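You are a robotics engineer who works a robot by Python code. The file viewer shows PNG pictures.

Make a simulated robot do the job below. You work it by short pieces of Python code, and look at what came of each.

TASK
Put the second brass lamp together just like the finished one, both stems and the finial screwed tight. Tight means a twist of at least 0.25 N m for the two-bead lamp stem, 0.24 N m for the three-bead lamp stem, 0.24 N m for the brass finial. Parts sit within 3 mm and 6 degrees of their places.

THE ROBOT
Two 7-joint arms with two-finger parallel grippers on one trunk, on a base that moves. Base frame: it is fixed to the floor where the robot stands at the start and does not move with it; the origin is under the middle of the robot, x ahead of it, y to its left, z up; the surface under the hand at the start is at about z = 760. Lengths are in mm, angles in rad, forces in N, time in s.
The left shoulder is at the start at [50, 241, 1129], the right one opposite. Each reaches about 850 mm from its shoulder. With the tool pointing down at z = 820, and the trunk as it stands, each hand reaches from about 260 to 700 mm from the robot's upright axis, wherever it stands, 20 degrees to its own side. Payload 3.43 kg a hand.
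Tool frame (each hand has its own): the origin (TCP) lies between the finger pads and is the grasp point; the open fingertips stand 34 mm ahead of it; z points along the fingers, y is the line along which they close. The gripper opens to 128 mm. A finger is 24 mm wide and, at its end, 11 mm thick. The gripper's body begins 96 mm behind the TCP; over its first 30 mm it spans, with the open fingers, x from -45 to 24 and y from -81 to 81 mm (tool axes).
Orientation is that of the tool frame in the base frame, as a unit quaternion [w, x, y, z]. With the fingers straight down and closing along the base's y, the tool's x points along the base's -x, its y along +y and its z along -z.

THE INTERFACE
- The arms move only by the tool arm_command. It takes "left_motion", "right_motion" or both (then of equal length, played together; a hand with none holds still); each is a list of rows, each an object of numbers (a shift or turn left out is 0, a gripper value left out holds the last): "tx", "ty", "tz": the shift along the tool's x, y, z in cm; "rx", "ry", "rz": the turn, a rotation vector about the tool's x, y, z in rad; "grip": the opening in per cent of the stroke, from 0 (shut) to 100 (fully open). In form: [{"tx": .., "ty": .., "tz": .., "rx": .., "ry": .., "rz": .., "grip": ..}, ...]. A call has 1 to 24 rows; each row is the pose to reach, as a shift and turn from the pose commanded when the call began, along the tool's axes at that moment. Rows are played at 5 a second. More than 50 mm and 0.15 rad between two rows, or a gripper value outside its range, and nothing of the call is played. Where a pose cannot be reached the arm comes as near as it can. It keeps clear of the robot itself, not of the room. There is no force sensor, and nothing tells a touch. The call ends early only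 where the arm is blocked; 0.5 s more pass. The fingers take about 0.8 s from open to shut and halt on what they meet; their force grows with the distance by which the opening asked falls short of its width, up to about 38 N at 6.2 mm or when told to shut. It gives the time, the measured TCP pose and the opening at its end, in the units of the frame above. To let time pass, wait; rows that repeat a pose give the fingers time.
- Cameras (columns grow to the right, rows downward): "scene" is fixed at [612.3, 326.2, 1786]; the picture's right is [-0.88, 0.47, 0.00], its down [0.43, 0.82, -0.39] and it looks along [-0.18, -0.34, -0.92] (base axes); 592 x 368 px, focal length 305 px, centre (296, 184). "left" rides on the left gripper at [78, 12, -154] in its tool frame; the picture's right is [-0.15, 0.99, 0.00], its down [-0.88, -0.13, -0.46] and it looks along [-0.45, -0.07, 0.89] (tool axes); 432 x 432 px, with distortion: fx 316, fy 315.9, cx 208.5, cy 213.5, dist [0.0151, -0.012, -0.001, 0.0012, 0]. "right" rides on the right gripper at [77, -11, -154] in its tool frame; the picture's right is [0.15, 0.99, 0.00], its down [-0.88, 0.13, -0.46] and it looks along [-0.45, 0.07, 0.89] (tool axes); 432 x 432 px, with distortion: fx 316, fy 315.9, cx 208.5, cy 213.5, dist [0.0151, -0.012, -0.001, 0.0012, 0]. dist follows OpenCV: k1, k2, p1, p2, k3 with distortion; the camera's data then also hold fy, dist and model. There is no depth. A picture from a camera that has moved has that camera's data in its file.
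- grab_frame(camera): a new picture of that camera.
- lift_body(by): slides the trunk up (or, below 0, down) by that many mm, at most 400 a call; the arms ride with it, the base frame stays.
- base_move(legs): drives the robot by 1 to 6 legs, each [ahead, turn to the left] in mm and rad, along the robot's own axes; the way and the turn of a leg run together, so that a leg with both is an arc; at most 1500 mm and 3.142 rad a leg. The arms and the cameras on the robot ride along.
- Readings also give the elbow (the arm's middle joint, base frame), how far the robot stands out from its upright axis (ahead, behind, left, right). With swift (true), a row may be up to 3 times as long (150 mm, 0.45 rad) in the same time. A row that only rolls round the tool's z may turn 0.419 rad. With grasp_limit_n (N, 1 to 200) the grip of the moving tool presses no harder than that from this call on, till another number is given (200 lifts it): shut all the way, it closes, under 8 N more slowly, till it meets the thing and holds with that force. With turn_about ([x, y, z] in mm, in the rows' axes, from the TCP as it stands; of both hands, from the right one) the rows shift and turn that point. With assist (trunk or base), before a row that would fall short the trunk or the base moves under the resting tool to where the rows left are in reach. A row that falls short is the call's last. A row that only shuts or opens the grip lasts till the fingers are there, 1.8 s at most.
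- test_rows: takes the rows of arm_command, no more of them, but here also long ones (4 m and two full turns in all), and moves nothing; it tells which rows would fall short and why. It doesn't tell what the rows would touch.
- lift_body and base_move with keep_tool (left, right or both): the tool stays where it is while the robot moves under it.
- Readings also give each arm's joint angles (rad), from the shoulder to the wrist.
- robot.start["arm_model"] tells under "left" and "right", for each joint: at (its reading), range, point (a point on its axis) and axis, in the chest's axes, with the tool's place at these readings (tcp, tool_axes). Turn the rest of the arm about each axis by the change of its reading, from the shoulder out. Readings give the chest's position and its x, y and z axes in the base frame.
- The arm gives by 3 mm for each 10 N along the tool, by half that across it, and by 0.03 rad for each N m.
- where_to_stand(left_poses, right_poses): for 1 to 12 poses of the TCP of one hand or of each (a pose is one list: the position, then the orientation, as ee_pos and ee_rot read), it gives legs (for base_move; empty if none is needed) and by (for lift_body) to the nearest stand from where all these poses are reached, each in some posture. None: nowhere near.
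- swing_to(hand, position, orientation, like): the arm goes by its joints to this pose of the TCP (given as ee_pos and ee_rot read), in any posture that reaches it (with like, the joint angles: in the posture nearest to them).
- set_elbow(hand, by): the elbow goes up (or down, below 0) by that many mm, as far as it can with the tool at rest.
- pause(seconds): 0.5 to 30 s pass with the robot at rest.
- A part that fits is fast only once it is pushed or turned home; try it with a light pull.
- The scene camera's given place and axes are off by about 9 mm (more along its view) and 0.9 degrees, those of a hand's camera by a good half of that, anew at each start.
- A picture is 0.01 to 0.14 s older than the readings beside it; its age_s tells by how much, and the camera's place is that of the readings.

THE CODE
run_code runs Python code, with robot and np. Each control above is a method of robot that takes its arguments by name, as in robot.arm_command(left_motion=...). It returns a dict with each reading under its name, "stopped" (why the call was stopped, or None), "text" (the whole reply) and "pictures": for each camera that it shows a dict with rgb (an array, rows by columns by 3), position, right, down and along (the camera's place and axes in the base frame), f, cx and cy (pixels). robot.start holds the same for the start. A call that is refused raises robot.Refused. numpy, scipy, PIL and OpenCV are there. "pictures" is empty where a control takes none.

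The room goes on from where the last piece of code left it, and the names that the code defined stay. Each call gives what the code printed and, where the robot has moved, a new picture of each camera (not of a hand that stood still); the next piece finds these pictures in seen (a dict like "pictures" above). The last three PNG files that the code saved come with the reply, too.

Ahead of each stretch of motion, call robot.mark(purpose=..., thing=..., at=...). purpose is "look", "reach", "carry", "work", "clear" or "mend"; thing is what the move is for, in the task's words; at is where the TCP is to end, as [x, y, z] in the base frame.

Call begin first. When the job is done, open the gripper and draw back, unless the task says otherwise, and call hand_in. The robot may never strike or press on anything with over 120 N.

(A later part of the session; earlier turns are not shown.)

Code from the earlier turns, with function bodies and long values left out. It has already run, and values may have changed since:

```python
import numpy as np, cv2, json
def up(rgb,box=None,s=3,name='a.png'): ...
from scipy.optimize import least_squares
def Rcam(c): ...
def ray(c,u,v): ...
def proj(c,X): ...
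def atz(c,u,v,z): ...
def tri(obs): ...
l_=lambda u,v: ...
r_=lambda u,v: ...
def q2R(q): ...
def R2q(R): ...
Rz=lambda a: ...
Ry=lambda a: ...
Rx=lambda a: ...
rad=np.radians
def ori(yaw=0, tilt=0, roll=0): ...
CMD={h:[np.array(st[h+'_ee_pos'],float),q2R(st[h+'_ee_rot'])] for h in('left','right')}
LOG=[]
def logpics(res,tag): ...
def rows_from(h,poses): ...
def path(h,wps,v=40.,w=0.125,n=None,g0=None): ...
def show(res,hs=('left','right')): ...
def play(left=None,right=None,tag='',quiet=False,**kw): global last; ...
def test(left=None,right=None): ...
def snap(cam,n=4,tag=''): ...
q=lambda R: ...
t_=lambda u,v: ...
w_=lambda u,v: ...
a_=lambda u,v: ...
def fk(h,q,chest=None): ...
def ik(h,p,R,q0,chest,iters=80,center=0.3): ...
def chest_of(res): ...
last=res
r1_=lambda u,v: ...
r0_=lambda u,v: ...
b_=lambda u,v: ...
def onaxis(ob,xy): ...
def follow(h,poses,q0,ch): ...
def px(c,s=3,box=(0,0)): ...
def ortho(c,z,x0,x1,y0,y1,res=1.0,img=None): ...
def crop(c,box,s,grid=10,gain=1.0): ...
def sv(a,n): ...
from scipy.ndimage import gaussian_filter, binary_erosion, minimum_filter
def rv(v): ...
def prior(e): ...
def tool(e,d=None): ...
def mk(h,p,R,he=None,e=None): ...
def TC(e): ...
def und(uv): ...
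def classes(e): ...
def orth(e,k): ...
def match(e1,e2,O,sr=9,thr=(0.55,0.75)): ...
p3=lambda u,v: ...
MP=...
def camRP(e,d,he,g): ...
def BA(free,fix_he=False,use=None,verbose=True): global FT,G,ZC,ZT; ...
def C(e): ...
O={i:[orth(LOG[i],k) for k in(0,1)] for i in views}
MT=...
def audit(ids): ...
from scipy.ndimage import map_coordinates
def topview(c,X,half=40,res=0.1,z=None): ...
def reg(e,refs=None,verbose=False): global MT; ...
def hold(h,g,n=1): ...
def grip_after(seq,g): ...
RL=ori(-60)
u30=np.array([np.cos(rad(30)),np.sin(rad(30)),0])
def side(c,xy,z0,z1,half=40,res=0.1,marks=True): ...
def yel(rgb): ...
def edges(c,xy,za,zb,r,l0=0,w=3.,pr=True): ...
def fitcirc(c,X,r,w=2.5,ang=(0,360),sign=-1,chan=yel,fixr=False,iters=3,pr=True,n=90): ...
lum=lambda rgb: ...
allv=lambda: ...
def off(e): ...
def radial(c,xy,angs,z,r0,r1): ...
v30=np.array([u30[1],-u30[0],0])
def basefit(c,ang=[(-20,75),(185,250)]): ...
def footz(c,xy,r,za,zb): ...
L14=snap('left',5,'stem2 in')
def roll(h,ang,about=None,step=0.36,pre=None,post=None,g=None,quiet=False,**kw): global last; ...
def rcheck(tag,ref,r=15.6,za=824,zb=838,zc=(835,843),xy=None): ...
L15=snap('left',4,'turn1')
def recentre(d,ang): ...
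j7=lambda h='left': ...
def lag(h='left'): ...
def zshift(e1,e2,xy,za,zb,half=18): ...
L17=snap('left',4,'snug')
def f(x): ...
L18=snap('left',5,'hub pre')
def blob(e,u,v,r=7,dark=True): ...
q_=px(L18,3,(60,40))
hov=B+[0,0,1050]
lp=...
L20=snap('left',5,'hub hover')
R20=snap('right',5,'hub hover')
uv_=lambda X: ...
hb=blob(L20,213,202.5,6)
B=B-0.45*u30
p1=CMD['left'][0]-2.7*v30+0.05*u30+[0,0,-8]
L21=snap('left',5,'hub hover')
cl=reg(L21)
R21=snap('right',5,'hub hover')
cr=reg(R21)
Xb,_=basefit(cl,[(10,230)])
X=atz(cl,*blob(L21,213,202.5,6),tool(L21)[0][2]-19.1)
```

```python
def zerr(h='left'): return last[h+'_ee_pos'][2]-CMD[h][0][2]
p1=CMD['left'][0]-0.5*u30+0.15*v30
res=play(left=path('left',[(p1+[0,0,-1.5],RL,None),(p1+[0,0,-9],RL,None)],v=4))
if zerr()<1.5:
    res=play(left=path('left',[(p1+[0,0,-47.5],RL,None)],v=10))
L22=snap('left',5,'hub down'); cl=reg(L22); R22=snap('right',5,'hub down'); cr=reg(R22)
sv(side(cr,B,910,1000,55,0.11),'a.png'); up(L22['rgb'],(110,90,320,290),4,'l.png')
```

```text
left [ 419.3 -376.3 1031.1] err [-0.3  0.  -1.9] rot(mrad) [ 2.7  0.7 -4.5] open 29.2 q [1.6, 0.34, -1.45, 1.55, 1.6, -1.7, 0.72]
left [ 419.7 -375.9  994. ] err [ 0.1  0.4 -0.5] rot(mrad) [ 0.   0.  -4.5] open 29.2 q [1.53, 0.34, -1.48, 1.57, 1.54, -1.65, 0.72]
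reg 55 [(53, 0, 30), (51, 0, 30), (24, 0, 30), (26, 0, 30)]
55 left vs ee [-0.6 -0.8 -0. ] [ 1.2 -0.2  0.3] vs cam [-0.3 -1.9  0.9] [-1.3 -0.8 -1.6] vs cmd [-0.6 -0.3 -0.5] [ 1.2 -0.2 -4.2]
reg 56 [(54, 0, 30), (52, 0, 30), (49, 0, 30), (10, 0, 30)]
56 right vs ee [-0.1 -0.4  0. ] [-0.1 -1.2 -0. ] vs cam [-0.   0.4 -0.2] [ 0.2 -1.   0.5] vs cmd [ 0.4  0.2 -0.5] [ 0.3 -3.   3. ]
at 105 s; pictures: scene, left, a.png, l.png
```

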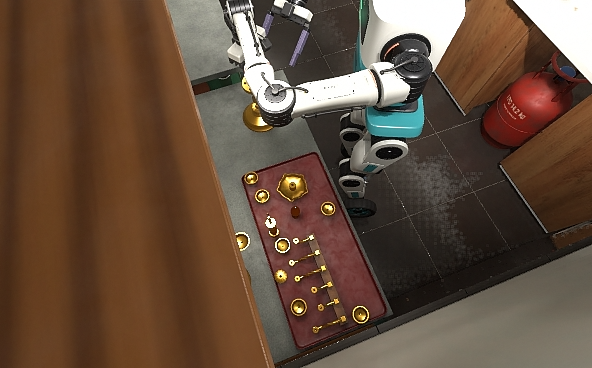

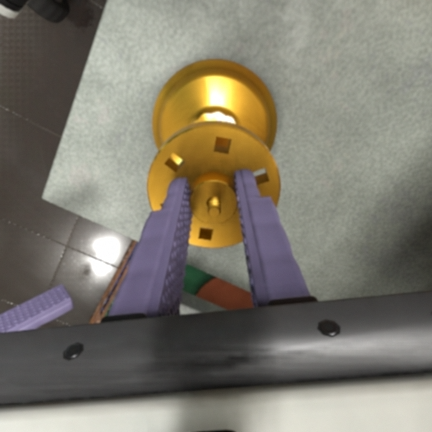

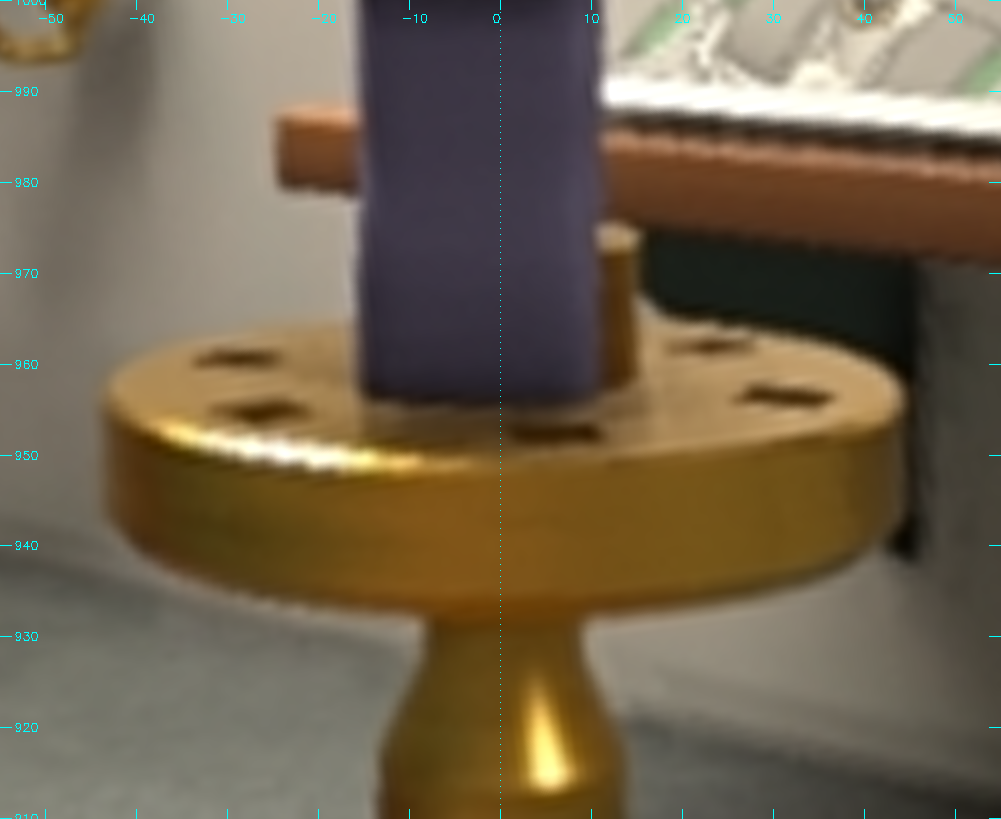

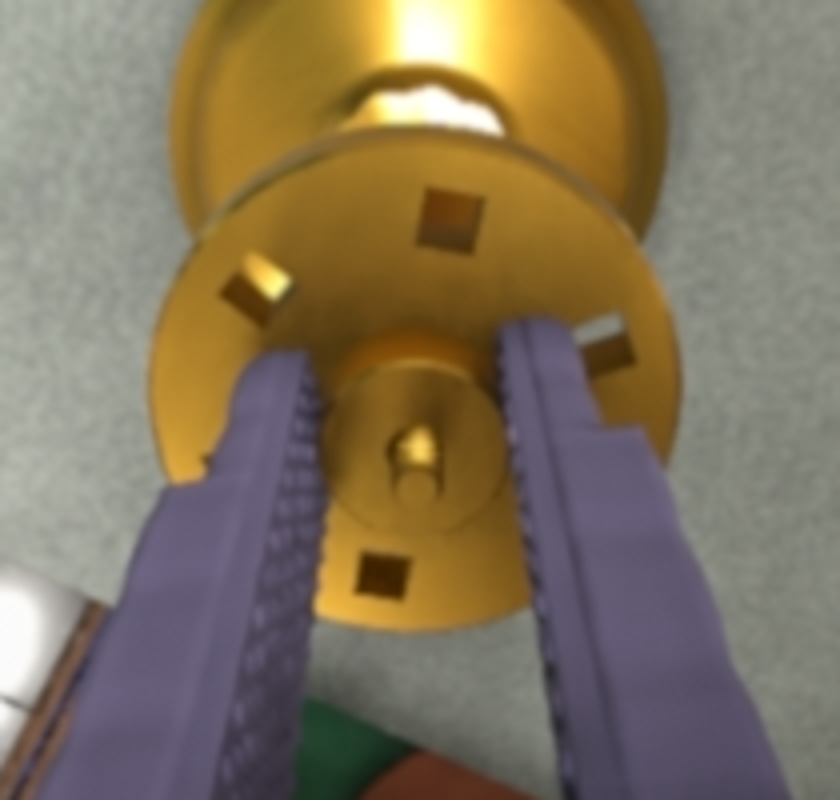

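```python
robot.mark(purpose='clear',thing='hub with six sockets',at=(CMD['left'][0]+[0,0,50]).tolist())
play(left=hold('left',44),quiet=True)
YA=-6.6; RA=ori(YA); da=np.array([np.cos(rad(YA)),np.sin(rad(YA)),0])
BL={k:np.array([484.6,154.4,794])+(k-1)*np.array([6.0,51.7,0]) for k in range(1,7)}
def pre_arm(k): return BL[k]+5*da+[0,0,846-794]
p0=CMD['left'][0]; t=pre_arm(2)
lp=path('left',[(p0+[0,2,45],RL,44),(p0+[15,80,65],ori(-54),42),([480,60,975],ori(-20),36),(t+[0,-8,45],ori(YA-1),34),(t,RA,34)],v=46)
robot.mark(purpose='reach',thing='long lamp arm',at=(t-[0,0,32]).tolist())
res=play(left=lp)
L23=snap('left',5,'arm2 pre'); cl=reg(L23); R23=snap('right',5,'hub free'); cr=reg(R23)
up(L23['rgb'],(0,0,432,330),3,'l.png'); sv(topview(cl,BL[2],25,0.06),'b.png'); sv(side(cr,B,910,1000,55,0.11),'a.png')
```

```text
left [495.2 206.3 846.4] err [-0.4  0.8  0.4] rot(mrad) [-1.9  2.1 -2.9] open 34.5 q [1.32, 1.9, -1.84, 1.79, 1.54, -1.06, 0.32]
reg 57 [(2, 1, 6)]
57 left vs ee [-0.1  1.4 -1.3] [1.3 0.4 0.1] vs cam [-1.1 -0.4  1. ] [-0.9  0.1  0.1] vs cmd [-0.5  2.1 -0.9] [-0.5  2.5 -2.8]
reg 58 [(49, 0, 30), (52, 0, 30), (54, 0, 30), (56, 0, 30)]
58 right vs ee [-0.1 -0.5  0.1] [-0.1  1.5 -2.4] vs cam [-0.1  0.3 -0.1] [ 0.3 -0.5  0.3] vs cmd [ 0.1  0.2 -0.2] [ 0.2 -3.1  2.7]
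at 110 s; pictures: scene, left, l.png, b.png, a.png
```

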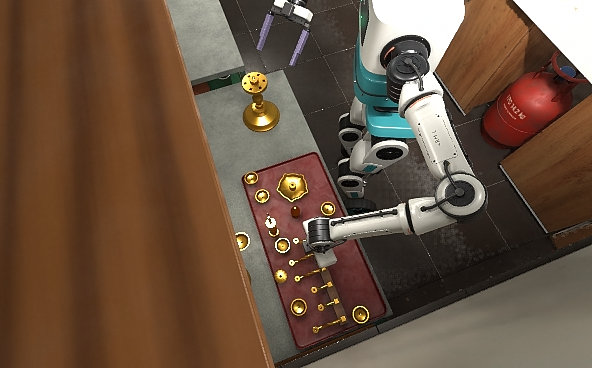

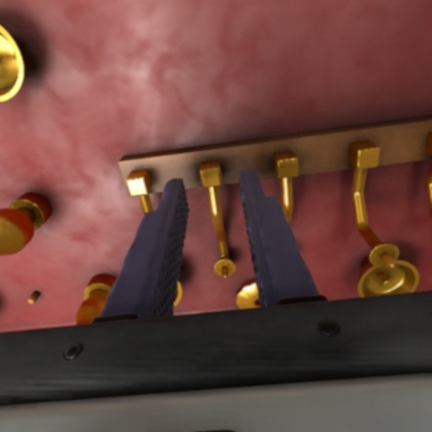

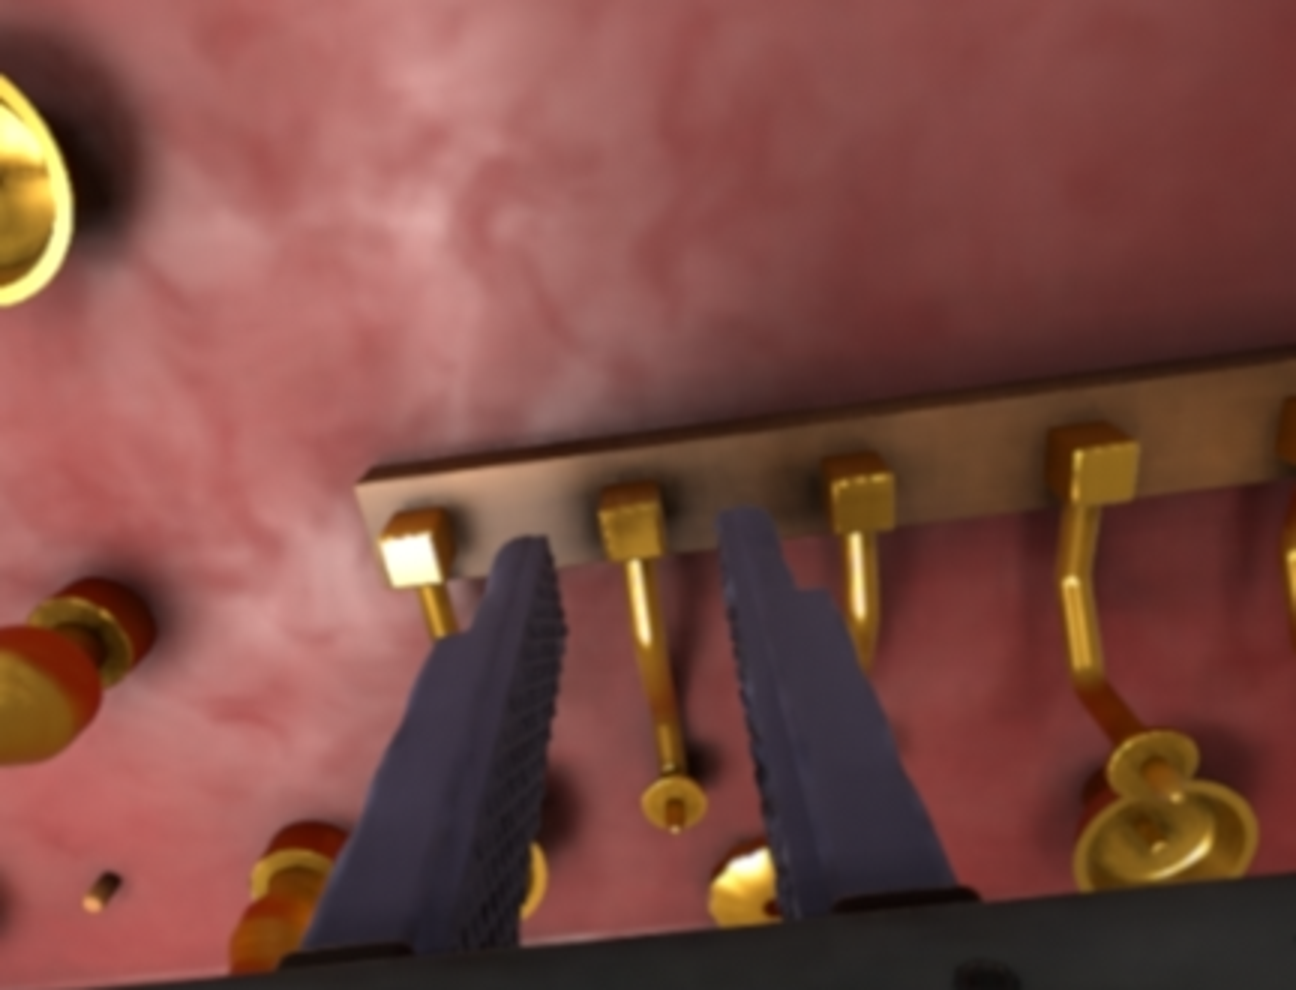

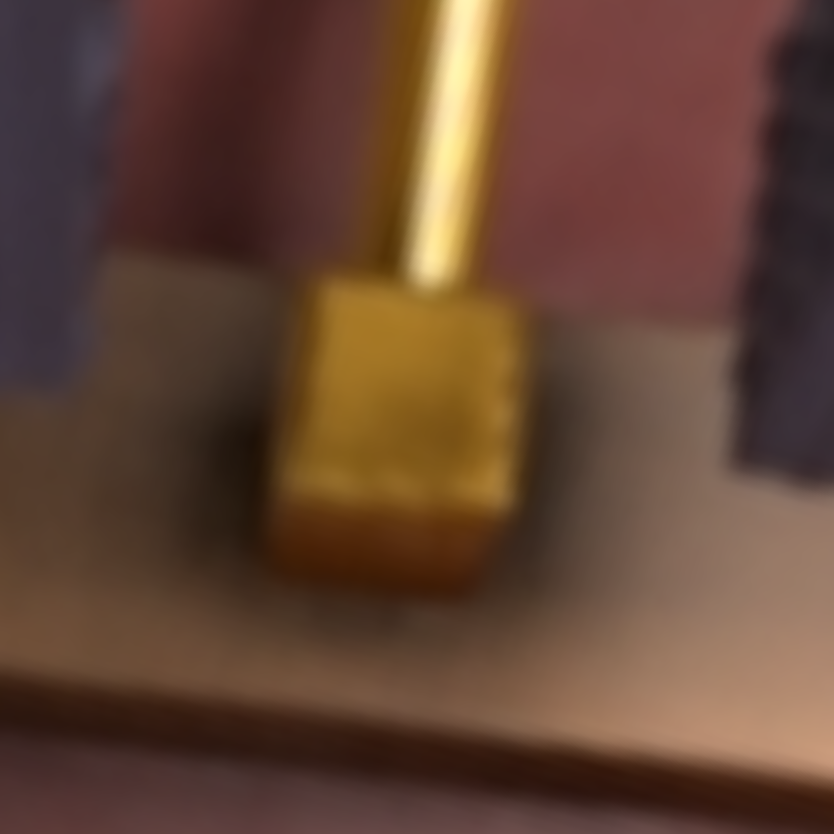

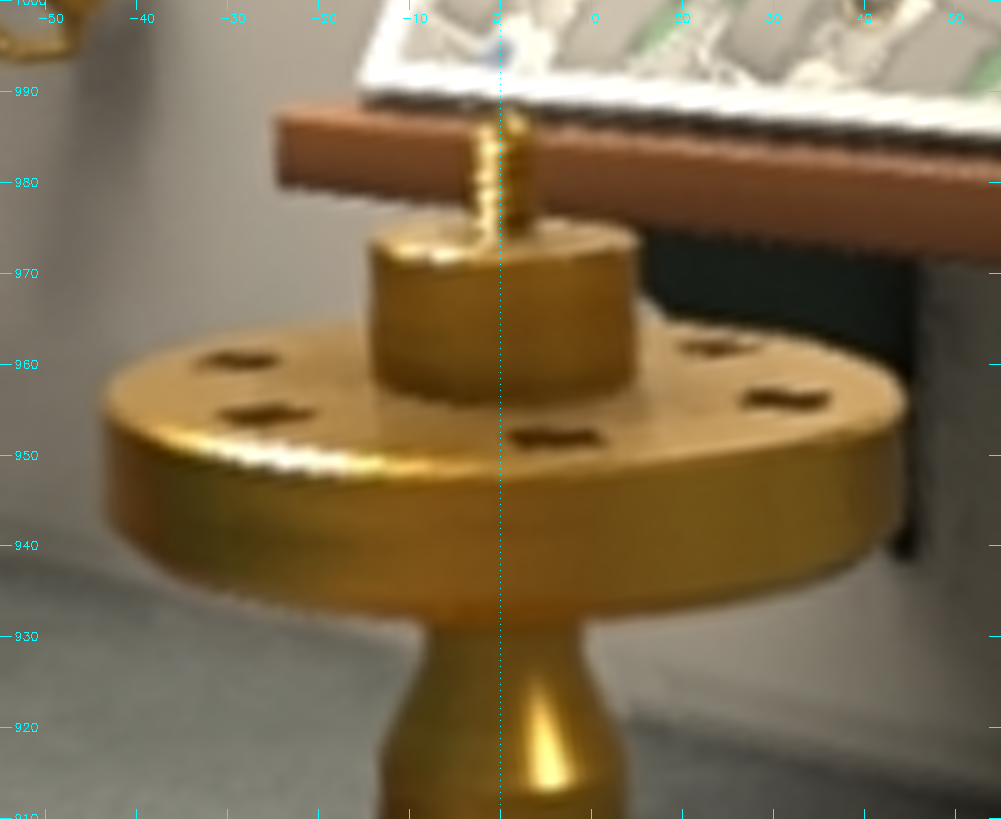

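```python
i=L23['id']
for k,uv in {3:(421,574),4:(570,634),5:(713,693),6:(846,749)}.items(): MP['block%d'%k]={11:p3(*uv)}
MP['block3'][L18['id']]=q_(842,544)[1:]
for k,uv in {1:(413,558),2:(632,530),3:(863,500),4:(1104,471)}.items(): MP['block%d'%k][i]=p3(*uv)
XP=BA([i],fix_he=True); audit([i])
for n in XP: print(n,XP[n])
for k in range(1,7): print(k,atz(C(LOG[11]),*MP['block%d'%k][11],794))
cl=C(L23); X=atz(cl,*p3(632,530),794); print(X,'end',atz(cl,*p3(675,803),790))
tgt=X+5*da+[0,0,814.2-794]-0.7*off(L23); print(tgt)
res=play(left=grip_after(path('left',[(tgt,RA,26)],v=12),0))
L24=snap('left',5,'arm2 held'); 
sv(crop(L24,(160,150,280,300),7),'l.png')
```

```text
rms match 2.91 pts 0.75 fing 1.09 prior 0.87
57 left vs ee [-0.5  0.6 -2.1] [1.1 0.3 1. ] vs cam [-1.5 -1.1  0.2] [-1.1 -0.   1. ] vs cmd [-0.9  1.4 -1.7] [-0.8  2.4 -1.9]
block1 [484.5 154.5 794. ]
block2 [490.6 206.1 793.7]
block3 [496.4 258.  795.4]
block4 [502.7 309.2 796. ]
1 [485.1 154.4 794. ]
2 [491.1 206.2 794. ]
3 [496.6 258.2 794. ]
4 [503.4 309.2 794. ]
5 [510.8 361.1 794. ]
6 [518.6 412.3 794. ]
[490.7 206.2 794. ] end [571.  196.7 790. ]
[496.3 204.6 815.4]
left [496.9 205.2 813.5] err [ 0.6  0.6 -1.9] rot(mrad) [ 0.   0.  -2.9] open 12.8 q [1.29, 1.83, -1.91, 1.74, 1.54, -0.96, 0.34]
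at 112 s; pictures: scene, left, l.png
```

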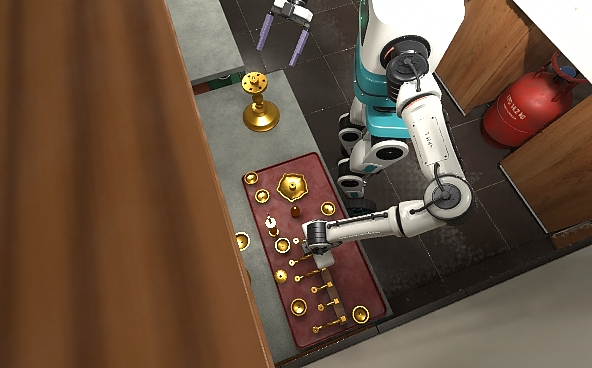

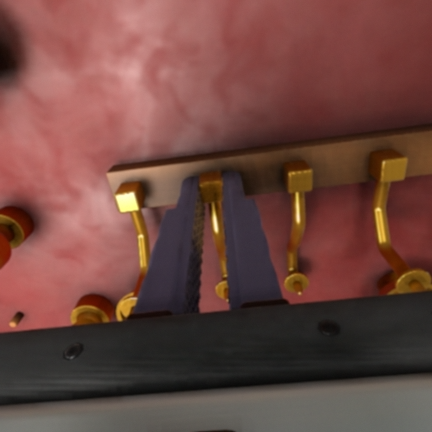

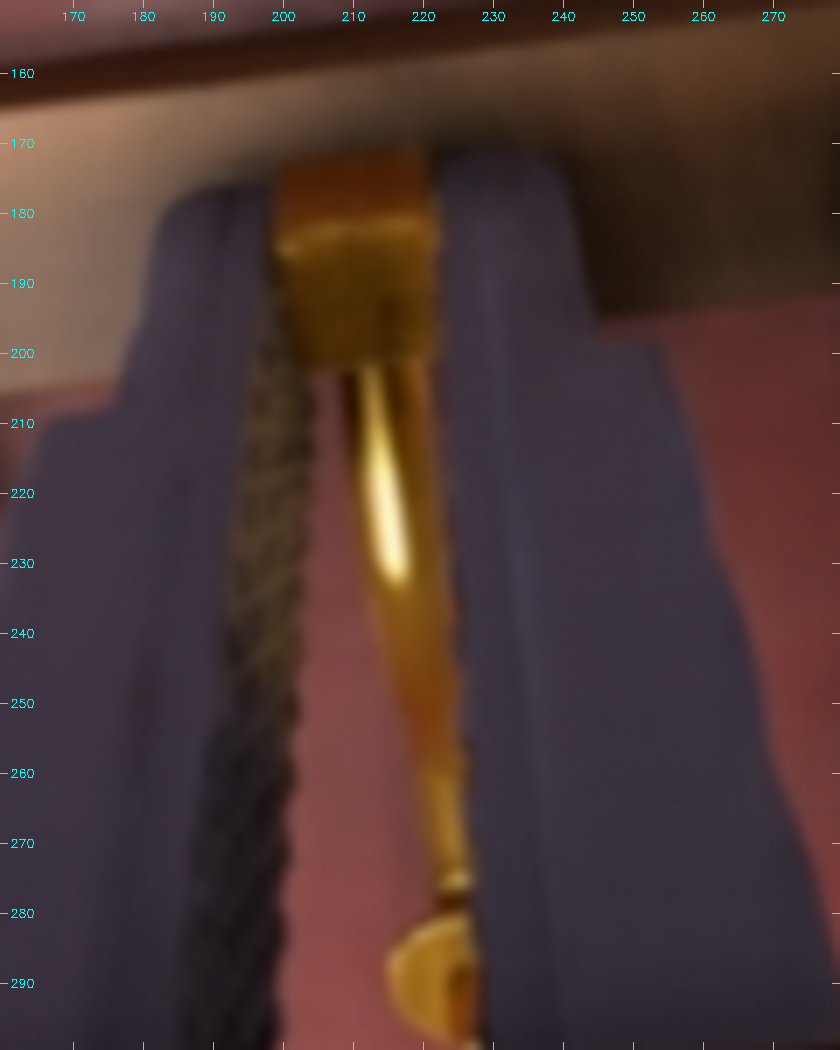

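```python
MT=[m for m in MT if not(m[2]==1 and m[1]==L23['id'])]
c=C(L22); q2=px(L22,4,(110,90)); pts=[atz(c,*q2(*uv)[1:],957.3) for uv in [(450,220),(258,290),(382,575)]]
print([(np.round(np.degrees(np.arctan2(*(p-B)[1::-1])),1),np.round(np.hypot(*(p-B)[:2]),1)) for p in pts])
dirv=lambda a:np.array([np.cos(rad(a)),np.sin(rad(a)),0])
def carry_arm(phi,zc=1065,zh=1016,v=46,w=0.14):
    p0,R0_=CMD['left']; y0=YA; t=B+37.5*dirv(phi)+[0,0,zh]; Y=lambda f:ori(y0+f*(phi-y0))
    mid=np.array([485,(p0[1]+t[1])/2+40,zc-45.])
    return path('left',[(p0+[0,0,22],R0_,None),(p0+[-2,-10,90],Y(0.04),None),(mid,Y(0.45),None),(t+[8,55,zc-zh],Y(0.9),None),(t+[0,2,25],Y(1),None),(t,Y(1),None)],v=v,w=w),t
PHI=42.; lp,t=carry_arm(PHI); lp=[(CMD['left'][0]+[0,0,6],RA,None)]+lp; print(len(lp),[np.round(x[0]-CMD['left'][0],1).tolist() for x in lp[:4]]); test(left=lp)
robot.mark(purpose='carry',thing='long lamp arm',at=(t-[0,0,23]).tolist())
res=play(left=lp)
L25=snap('left',5,'arm2 hover'); cl=reg(L25); R25=snap('right',5,'arm2 hover'); cr=reg(R25)
sv(crop(L25,(130,60,290,230),6),'l.png'); sv(side(cr,B,935,1015,55,0.11),'a.png')
```

```text
[(np.float64(103.0), np.float64(32.0)), (np.float64(162.5), np.float64(32.6)), (np.float64(-79.6), np.float64(32.2))]
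20 [[0.0, 0.0, 6.0], [0.0, 0.0, 19.7], [-0.8, -3.6, 61.8], [-2.2, -12.0, 95.2]]
every row is in reach
left [ 447.  -353.8 1016.7] err [-1.8 -0.4  0.7] rot(mrad) [-4.4  0.4 -1. ] open 12.8 q [1.56, 0.42, -1.45, 1.58, 1.56, -1.68, 2.44]
reg 60 [(10, 0, 30), (5, 0, 30), (53, 0, 30), (51, 0, 30)]
60 left vs ee [ 2.  -0.2 -0.3] [2.4 7.1 1.2] vs cam [ 1.7 -0.2 -0. ] [1.2 5.6 0.9] vs cmd [ 0.3 -0.6  0.4] [-2.   7.5  0.3]
reg 61 [(54, 0, 30), (56, 0, 30), (52, 0, 30), (49, 0, 30)]
61 right vs ee [ 0.  -0.2  0.1] [1.1 0.3 0.5] vs cam [ 0.   0.5 -0.2] [-0.2  0.   0. ] vs cmd [ 0.4  0.5 -0.4] [-0.2 -1.9  2.7]
at 116 s; pictures: scene, left, l.png, a.png
```

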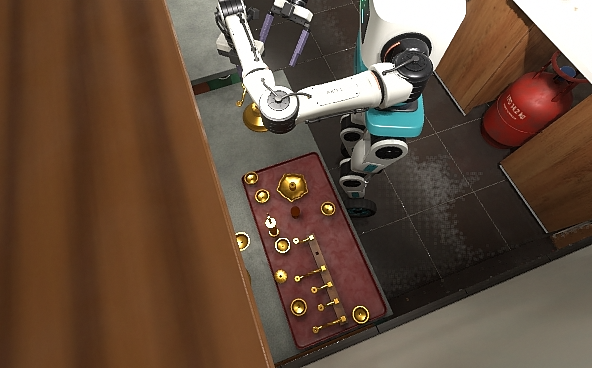

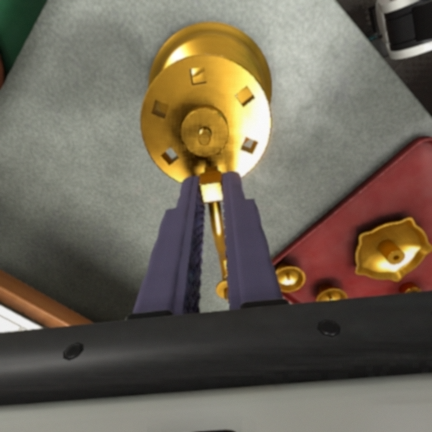

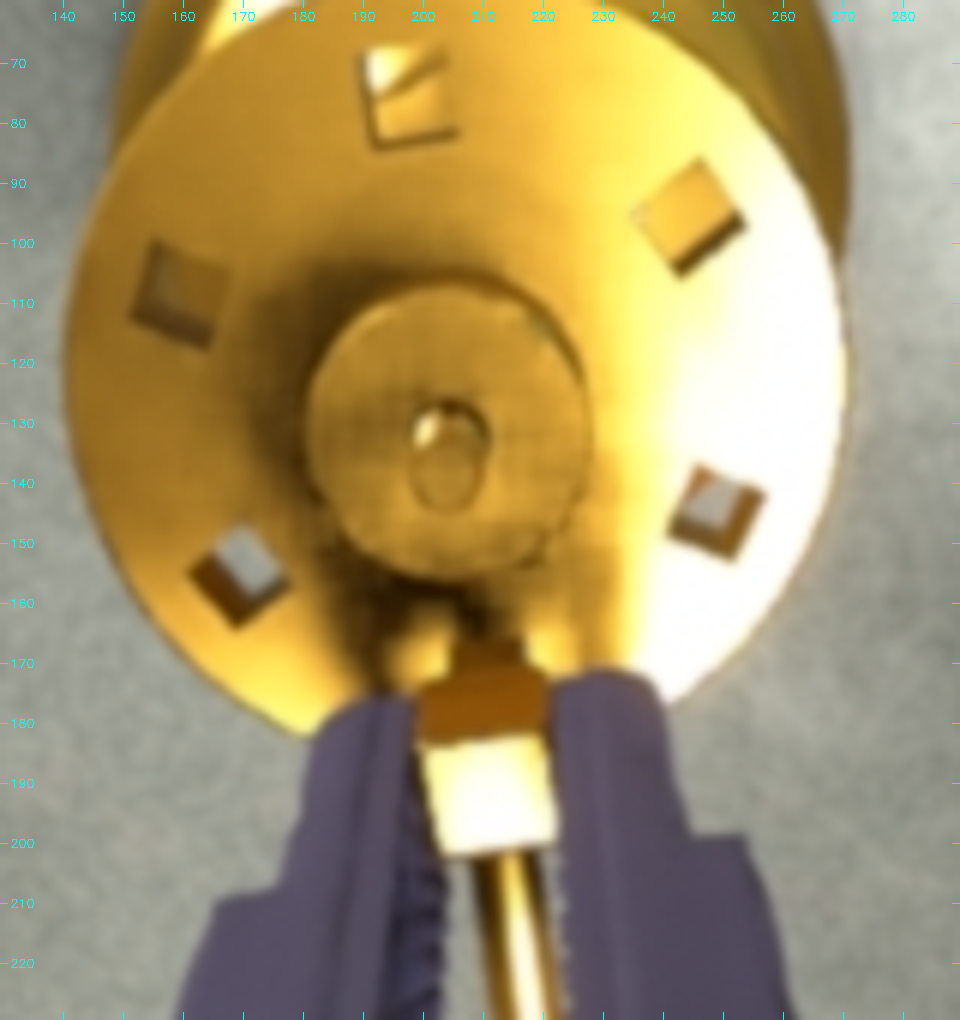

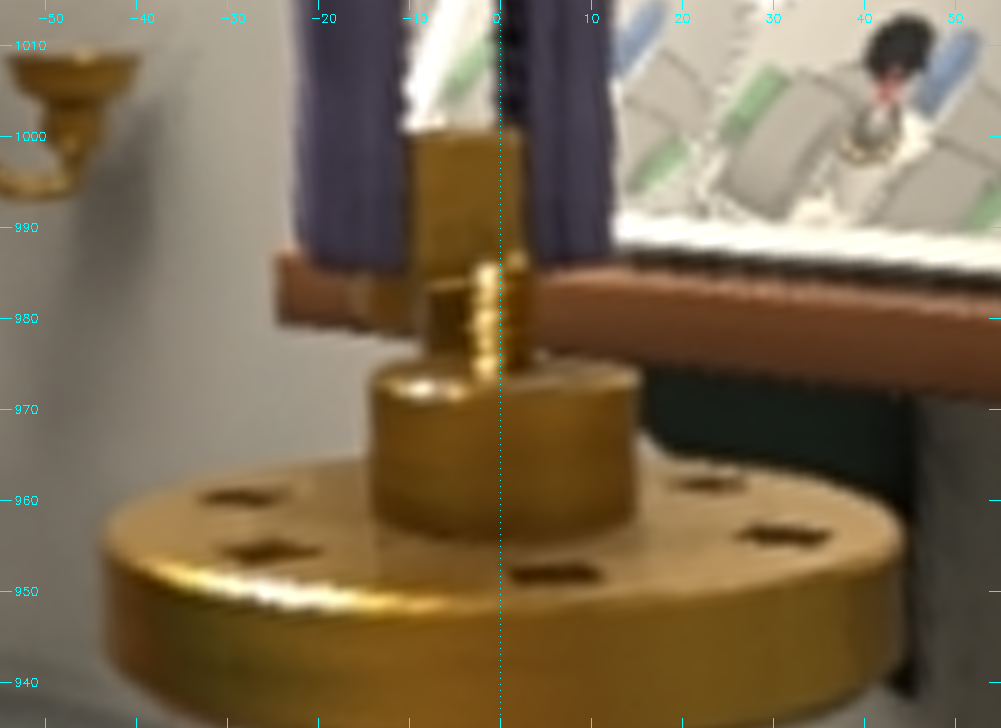

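```python
def dedup():
    """drop repeated right-hand views and poor tray matches so they don't outweigh the rest"""
    global MT
    keep=lambda i:not(LOG[i]['cam']=='right' and i in DROP)
    MT=[m for m in MT if keep(m[0]) and keep(m[1]) and (m[2]==0 or m[1]<12)]
    for i in list(O):
        if not keep(i): del O[i]
DROP={29,31,52,54,56,58,61}; dedup()
XP=BA(allv()); audit([16,24,35,47,51,55,60,49,25])
def edgefit(c,model,x0,sig,w=2.5,iters=4,ret=False):
    """model(x)->(points, tangents) in 3D; pulls them onto the strongest colour edges"""
    im=gaussian_filter(c['rgb'].astype(np.float32),(0.4,0.4,0)); x=np.array(x0,float); x0=x.copy(); sig=np.array(sig,float)
    for it in range(iters):
        Pm,Tm=model(x); a=proj(c,Pm); t=proj(c,Pm+0.3*Tm)-a; t/=np.linalg.norm(t,axis=1)[:,None]; n=np.c_[-t[:,1],t[:,0]]
        s=np.arange(-w,w+.01,0.1); U=a[:,None,:]+n[:,None,:]*s[None,:,None]
        pf=np.stack([map_coordinates(im[...,k],[U[...,1],U[...,0]],order=3,mode='nearest') for k in range(3)],-1)
        g=np.linalg.norm(np.gradient(pf,axis=1),axis=2)*10; k=g.argmax(1); gm=g.max(1); ok=(k>1)&(k<len(s)-2)&(gm>5)
        tg=(a+n*s[k][:,None]); wt=np.sqrt(np.clip(gm,0,30)/30)*ok
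        f=lambda y:np.r_[((proj(c,model(y)[0])-tg)*n).sum(1)*wt/0.35,(y-x0)/sig]
        r=least_squares(f,x,loss='soft_l1'); x=r.x; w=max(1.3,w*0.75)
    return x,float(np.median(np.abs(r.fun[:len(a)][ok]))*0.35),int(ok.sum()),len(a)
def square(cen,ang,half,n=5,sides=(0,1,2,3)):
    Pm=[];Tm=[]
    for k in sides:
        d=dirv(ang+90*k); t=dirv(ang+90*k+90)
        for s in np.linspace(-0.62,0.62,n): Pm.append(np.array(cen)+half*(d+s*t)); Tm.append(t)
    return Pm,Tm
def circle(cen,r,angs): return [np.array(cen)+r*dirv(a) for a in angs],[dirv(a+90) for a in angs]
HUBZ=957.3
def hubmodel(socks,rim,boss=()):
    def m(x):
        cen=np.array([x[0],x[1],x[2]]); Pm=[];Tm=[]
        for a in socks:
            p,t=square(cen+32.1*dirv(a+x[3]),a+x[3],x[4]); Pm+=p;Tm+=t
        p,t=circle(cen+[0,0,-0.7],x[5],rim); Pm+=p;Tm+=t
        p,t=circle(cen+[0,0,15.8],x[6],boss); Pm+=p;Tm+=t
        return np.array(Pm),np.array(Tm)
    return m
def overlay(c,Ps,box,s=6):
    a=crop(c,box,s)
    for Pm,col in Ps:
        for u,v in proj(c,Pm): cv2.circle(a,(int((u-box[0]+.5)*s),int((v-box[1]+.5)*s)),1,col,-1)
    return a
cl=C(L25); pT,RT=tool(L25)
hm=hubmodel([102,162,222,282,342],list(range(85,175,4))+list(range(270,360,4)),range(0,360,15))
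xh,mad,n1,n2=edgefit(cl,hm,[B[0],B[1],HUBZ,0,4.7,43.6,14.8],[3,3,1,3,1,1,1],w=3.5); print(np.round(xh,2).tolist(),mad,n1,n2)
bm=lambda x:tuple(np.array(v) for v in square([x[0],x[1],pT[2]-19.7],x[2],x[3],n=7))
b0=pT+RT@[5.8,0,19.7]
xb,mad,n1,n2=edgefit(cl,bm,[b0[0],b0[1],PHI,6.9],[3,3,2,0.5],w=3); print(np.round(xb,2).tolist(),mad,n1,n2,'in hand',RT.T@(np.r_[xb[:2],pT[2]-19.7]-pT))
sk=xh[:3]+32.1*dirv(PHI+xh[3]); d=np.r_[xb[:2],0]-sk; print('block-socket radial %.2f tangential %.2f'%(d@dirv(PHI),d@dirv(PHI+90)))
bb=np.r_[xb[:2],pT[2]-19.7]
sv(overlay(cl,[(hm(xh)[0],(0,255,255)),(bm(xb)[0],(255,0,255)),(square(sk,PHI+xh[3],xh[4])[0],(0,255,0)),(square(bb-[0,0,16],xb[2],7)[0],(0,0,255)),(square(bb-[0,0,29],xb[2],4.2)[0],(255,0,0))],(170,120,250,215),11),'l.png')
```

```text
rms match 1.23 pts 0.54 fing 1.11 prior 0.96
HE {'left': array([ 1.4,  0.1, -1.3, 14.7,  1.5, -0.4]), 'right': array([ 2. , -0.8,  5.8, -0.9,  2.9, -1.8])} Z 759.62 764.00 G [-0.6 -1.3  0.3] FT [11.9 33.4]
sd [0.2 0.2 0.4 0.5 0.5 0.6 0.2 0.2 0.4 0.7 0.6 0.6 0.3 0.5 0.5 0.7 1.  0.1 0.3]
16 left vs ee [ 0.7 -0.   1.4] [ 3.5  0.9 -3.6] vs cam [2.8 0.9 1.8] [ 1.6 -0.3 -3. ] vs cmd [ 2.2 -0.8  0.2] [ 2.5 -0.8  0.8]
24 left vs ee [-0.2  0.8 -0.2] [ 0.6 -4.5  3.4] vs cam [1.1 0.9 0.3] [-0.2 -3.4  0.3] vs cmd [ 0.9 -1.9 -1.7] [-0.2 -1.8  0.7]
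35 left vs ee [-0.2 -0.1 -1. ] [ 2.1 -1.9  1.5] vs cam [ 0.5 -2.   1. ] [ 4.  -0.7  1.5] vs cmd [0.2 0.7 2.2] [ 3.1 -0.1  8.6]
47 left vs ee [-0.5  0.7 -0.1] [ 0.4 -0.1  1. ] vs cam [-0.9  0.5  0.5] [ 0.9  0.9 -1.7] vs cmd [ 0.   0.6 -0.2] [ 6.1 -2.  22.8]
51 left vs ee [-0.1 -0.7 -2. ] [0.1 0.4 1.3] vs cam [ 0.2  0.4 -0.4] [-3.4 -0.3  0.4] vs cmd [-0.3 -0.6 -2.3] [ 0.1  0.4 -3.2]
55 left vs ee [-0.7 -0.7 -0.1] [ 1.  -0.3  0.5] vs cam [-0.4 -1.9  0.8] [-1.6 -1.  -1.3] vs cmd [-0.6 -0.3 -0.6] [ 1.  -0.3 -3.9]
60 left vs ee [ 1.5 -0.1 -0.1] [1.7 4.5 1. ] vs cam [ 1.2 -0.1  0.2] [0.5 3.  0.7] vs cmd [-0.2 -0.5  0.6] [-2.8  4.9  0. ]
49 right vs ee [0.2 0.4 0.3] [-0.3  1.3  0.4] vs cam [ 0.3  1.2 -0. ] [-0.8 -0.8  0.4] vs cmd [0.5 1.1 0. ] [-1.  -3.5  2.8]
25 right vs ee [ 0.7 -0.9  1.2] [-0.9  0.2  1.5] vs cam [-0.2  0.7 -0.3] [-0.4  0.1 -0.7] vs cmd [ 0.1 -0.  -0.3] [-2.3  4.5  0.4]
[422.35, -377.73, 956.69, -0.28, 4.54, 43.54, 15.15] 0.2383921481157563 165 170
[444.84, -357.36, 43.06, 6.01] 0.11845083570915617 28 28 in hand [ 4.9 -0.1 19.7]
block-socket radial -1.76 tangential 0.25
at 116 s; pictures: l.png
```

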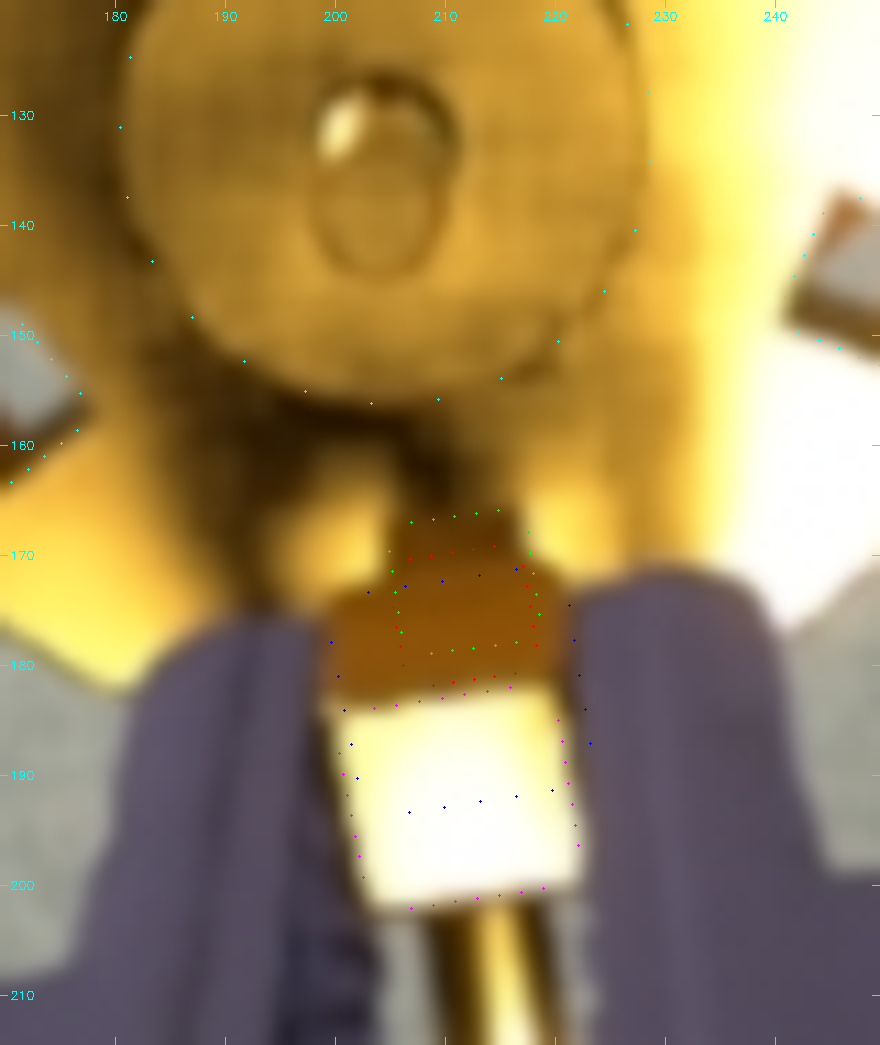

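```python
cr=C(R25)
hm2=hubmodel([102,162,222,282,342],[110,115,120,125,130,285,290,295,300,305],[110,120,130,290,300,310])
xr,mad,n1,n2=edgefit(cr,hm2,xh,[2,2,1,1,0.1,0.2,0.2],w=2); print(np.round(xr,2).tolist(),mad,n1,n2)
def boxpts(top,ang,half,h):
    cs=[np.array(top)+half*(dirv(ang+a)*np.sqrt(2)) for a in(45,135,225,315)]
    return [c_-[0,0,z] for c_ in cs for z in np.arange(0,h+.1,1.0)]
sh=np.r_[xr[:3]-xh[:3]]
u,v=proj(cr,bb)[0]; box=(int(u)-30,int(v)-50,int(u)+30,int(v)+15)
sv(np.hstack([crop(cr,box,10,gain=1.5),overlay(cr,[(boxpts(bb+sh,PHI,6.6,16),(0,255,255)),(boxpts(bb+sh-[0,0,16],PHI,4,13),(255,0,0))],box,10)]),'a.png')
```

```text
[423.52, -377.37, 957.63, -0.53, 4.58, 43.67, 15.12] 0.13254662375101153 92 116
at 116 s; pictures: a.png
```

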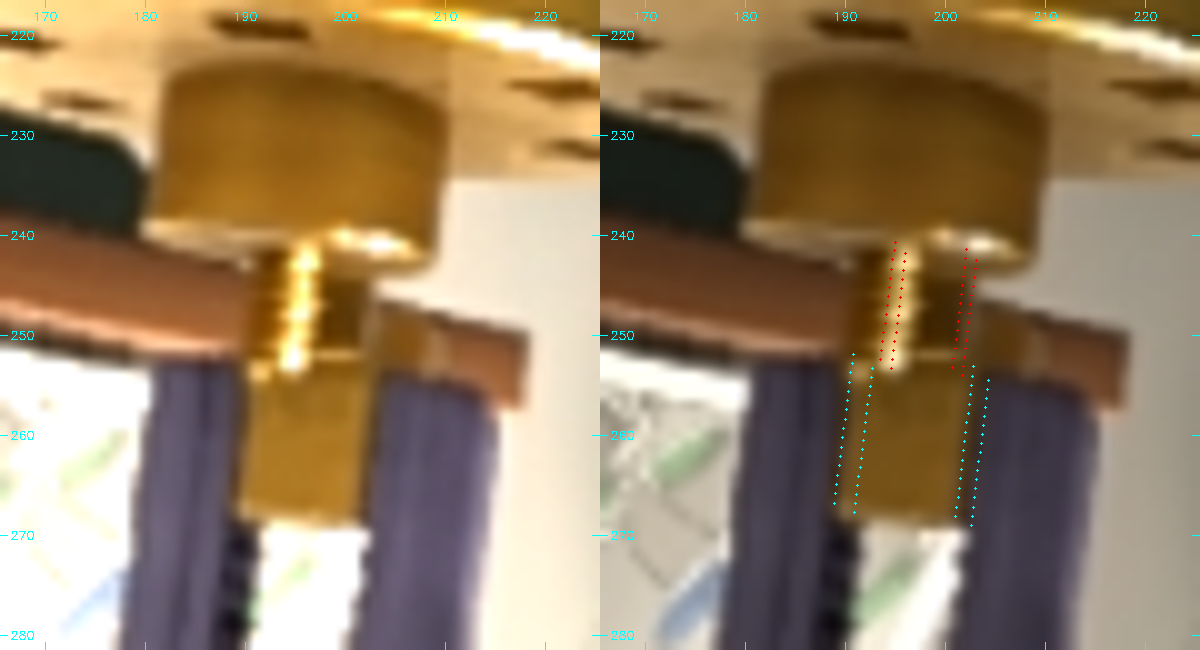

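```python
DZ=19.0
def armcheck(tag,phi,socks,xh0,ix=5.0,dz=None,boss=range(0,360,15),showit=True,rimoff=(43,133,228,318)):
    e=snap('left',5,tag); c=reg(e); pT,RT=tool(e); dz=DZ if dz is None else dz
    rim=[a for a in list(range(int(phi)+rimoff[0],int(phi)+rimoff[1],4))+list(range(int(phi)+rimoff[2],int(phi)+rimoff[3],4)) if all(abs((a-o+180)%360-180)>22 for o in DONE)]
    hm=hubmodel(socks,rim,boss)
    xh,mad,n1,n2=edgefit(c,hm,[xh0[0],xh0[1],HUBZ,xh0[3],4.55,43.6,15.1],[3,3,.7,3,.1,.15,.15],w=3.5); print(' hub',np.round(xh[:4],2).tolist(),round(mad,2),n1,n2)
    zt=pT[2]-dz; bm=lambda x:tuple(np.array(v) for v in square([x[0],x[1],zt],x[2],x[3],n=7,sides=(0,2)))
    b0=pT+RT@[ix,0,dz]
    def bm(x):
        cen=b0+x[0]*dirv(phi); return tuple(np.array(v) for v in square(cen,phi+x[1],x[2],n=7,sides=(0,2)))
    xb,mad,n1,n2=edgefit(c,bm,[0,0,6.1],[3,1.5,0.3],w=3); bb=b0+xb[0]*dirv(phi); print(' block in hand x %.2f'%(ix-xb[0]),np.round(xb,2).tolist(),round(mad,2),n1,n2)
    sk=xh[:3]+32.1*dirv(phi+xh[3]); d=bb-sk; dr,dt=d@dirv(phi),d@dirv(phi+90)
    print(' block-socket radial %.2f tangential %.2f, block bottom above hub %.1f'%(dr,dt,d[2]-16.5))
    if showit: sv(overlay(c,[(hm(xh)[0],(0,255,255)),(bm(xb)[0],(255,0,255)),(square(sk,phi+xh[3],xh[4])[0],(0,255,0))],(130,55,290,225),6),'l.png')
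    return e,xh,dr,dt,d[2]-16.5,ix-xb[0]
DONE=[]
p1=CMD['left'][0]+2.0*dirv(PHI)-0.25*dirv(PHI+90)+[0,0,-8.5]
res=play(left=path('left',[(p1,ori(PHI),None)],v=4))
L26,xh,dr,dt,gap,ix=armcheck('arm2 near',PHI,[102,162,222,282,342],xh)
sv(crop(L26,(180,145,240,210),12),'a.png')
```

```text
left [ 449.9 -353.1 1008.2] err [-0.5 -0.8  0.7] rot(mrad) [-5.2  2.3 -1. ] open 12.8 q [1.54, 0.44, -1.45, 1.58, 1.54, -1.67, 2.42]
reg 62 [(60, 0, 30), (60, 1, 7), (10, 0, 30), (5, 0, 30), (53, 0, 30)]
62 left vs ee [ 1.6  1.2 -0.7] [1.2 3.  0.9] vs cam [ 2.4 -0.8 -0.7] [ 0.4  2.9 -0.7] vs cmd [ 1.   0.4 -0. ] [-4.   5.3 -0. ]
 hub [422.29, -378.05, 957.21, -0.24] 0.21 163 170
 block in hand x 5.28 [-0.28, 0.49, 5.84] 0.09 14 14
 block-socket radial 1.67 tangential 0.06, block bottom above hub 14.8
at 118 s; pictures: scene, left, l.png, a.png
```

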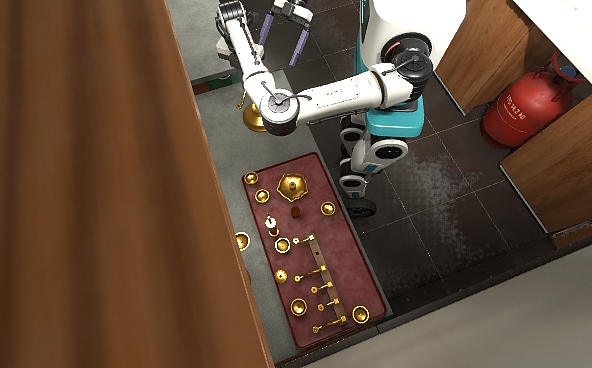

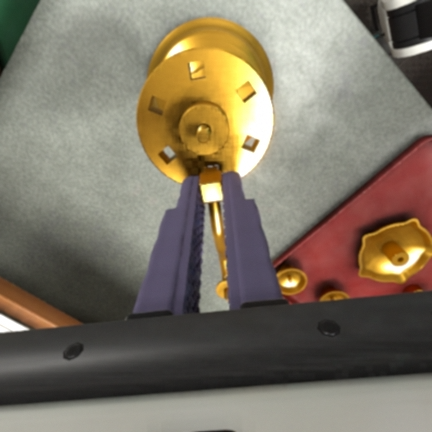

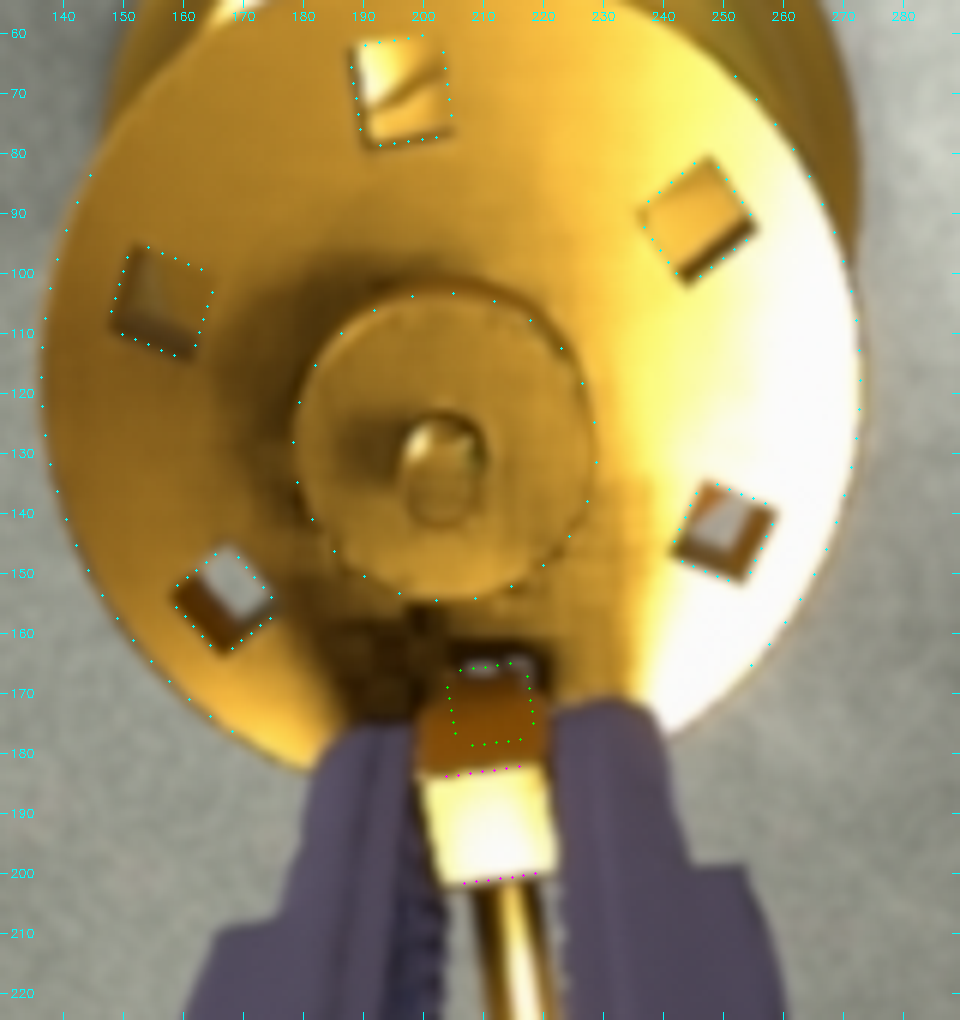

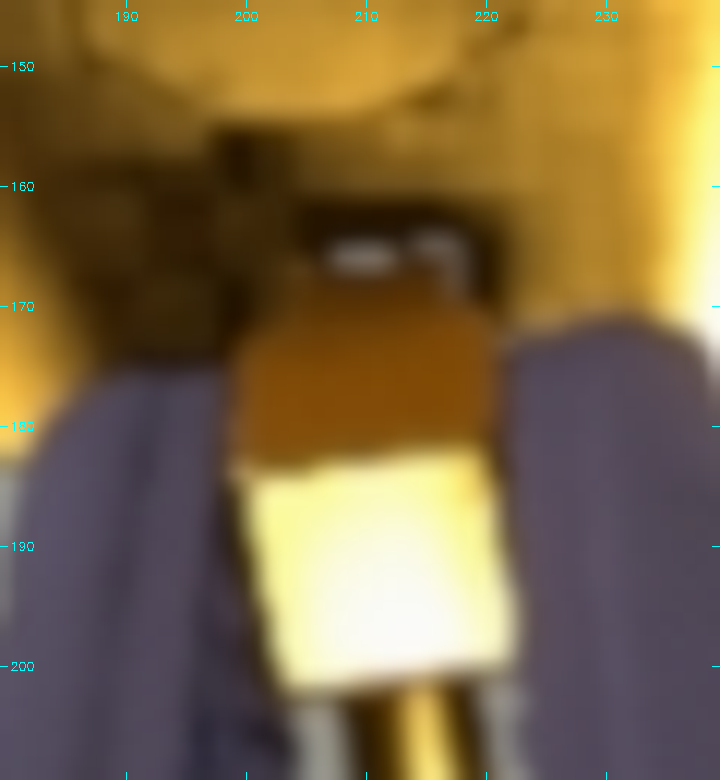

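```python
p1=CMD['left'][0]-dr*dirv(PHI)-dt*dirv(PHI+90)+[0,0,-0.8]
res=play(left=path('left',[(p1,ori(PHI),None)],v=4))
L27,xh,dr,dt,gap,ix=armcheck('arm2 near',PHI,[102,162,222,282,342],xh)
sv(crop(L27,(180,145,240,210),12),'a.png')
```

```text
left [ 449.5 -353.6 1007.9] err [ 0.3 -0.2  1.2] rot(mrad) [-1.9 -0.7 -1. ] open 12.8 q [1.54, 0.43, -1.46, 1.57, 1.54, -1.67, 2.43]
reg 63 [(62, 0, 30), (62, 1, 10), (60, 0, 30), (60, 1, 8), (10, 0, 30), (5, 0, 30)]
63 left vs ee [ 0.8  1.4 -0.5] [-0.1  1.8  0.7] vs cam [ 1.3 -0.9  0.8] [-0.4 -1.4 -0.8] vs cmd [1.  1.2 0.7] [-2.   1.1 -0.3]
 hub [421.67, -377.87, 957.06, -0.23] 0.26 161 170
 block in hand x 5.28 [-0.28, 0.64, 5.85] 0.1 14 14
 block-socket radial 1.00 tangential 0.04, block bottom above hub 14.9
at 118 s; pictures: scene, l.png, a.png
```

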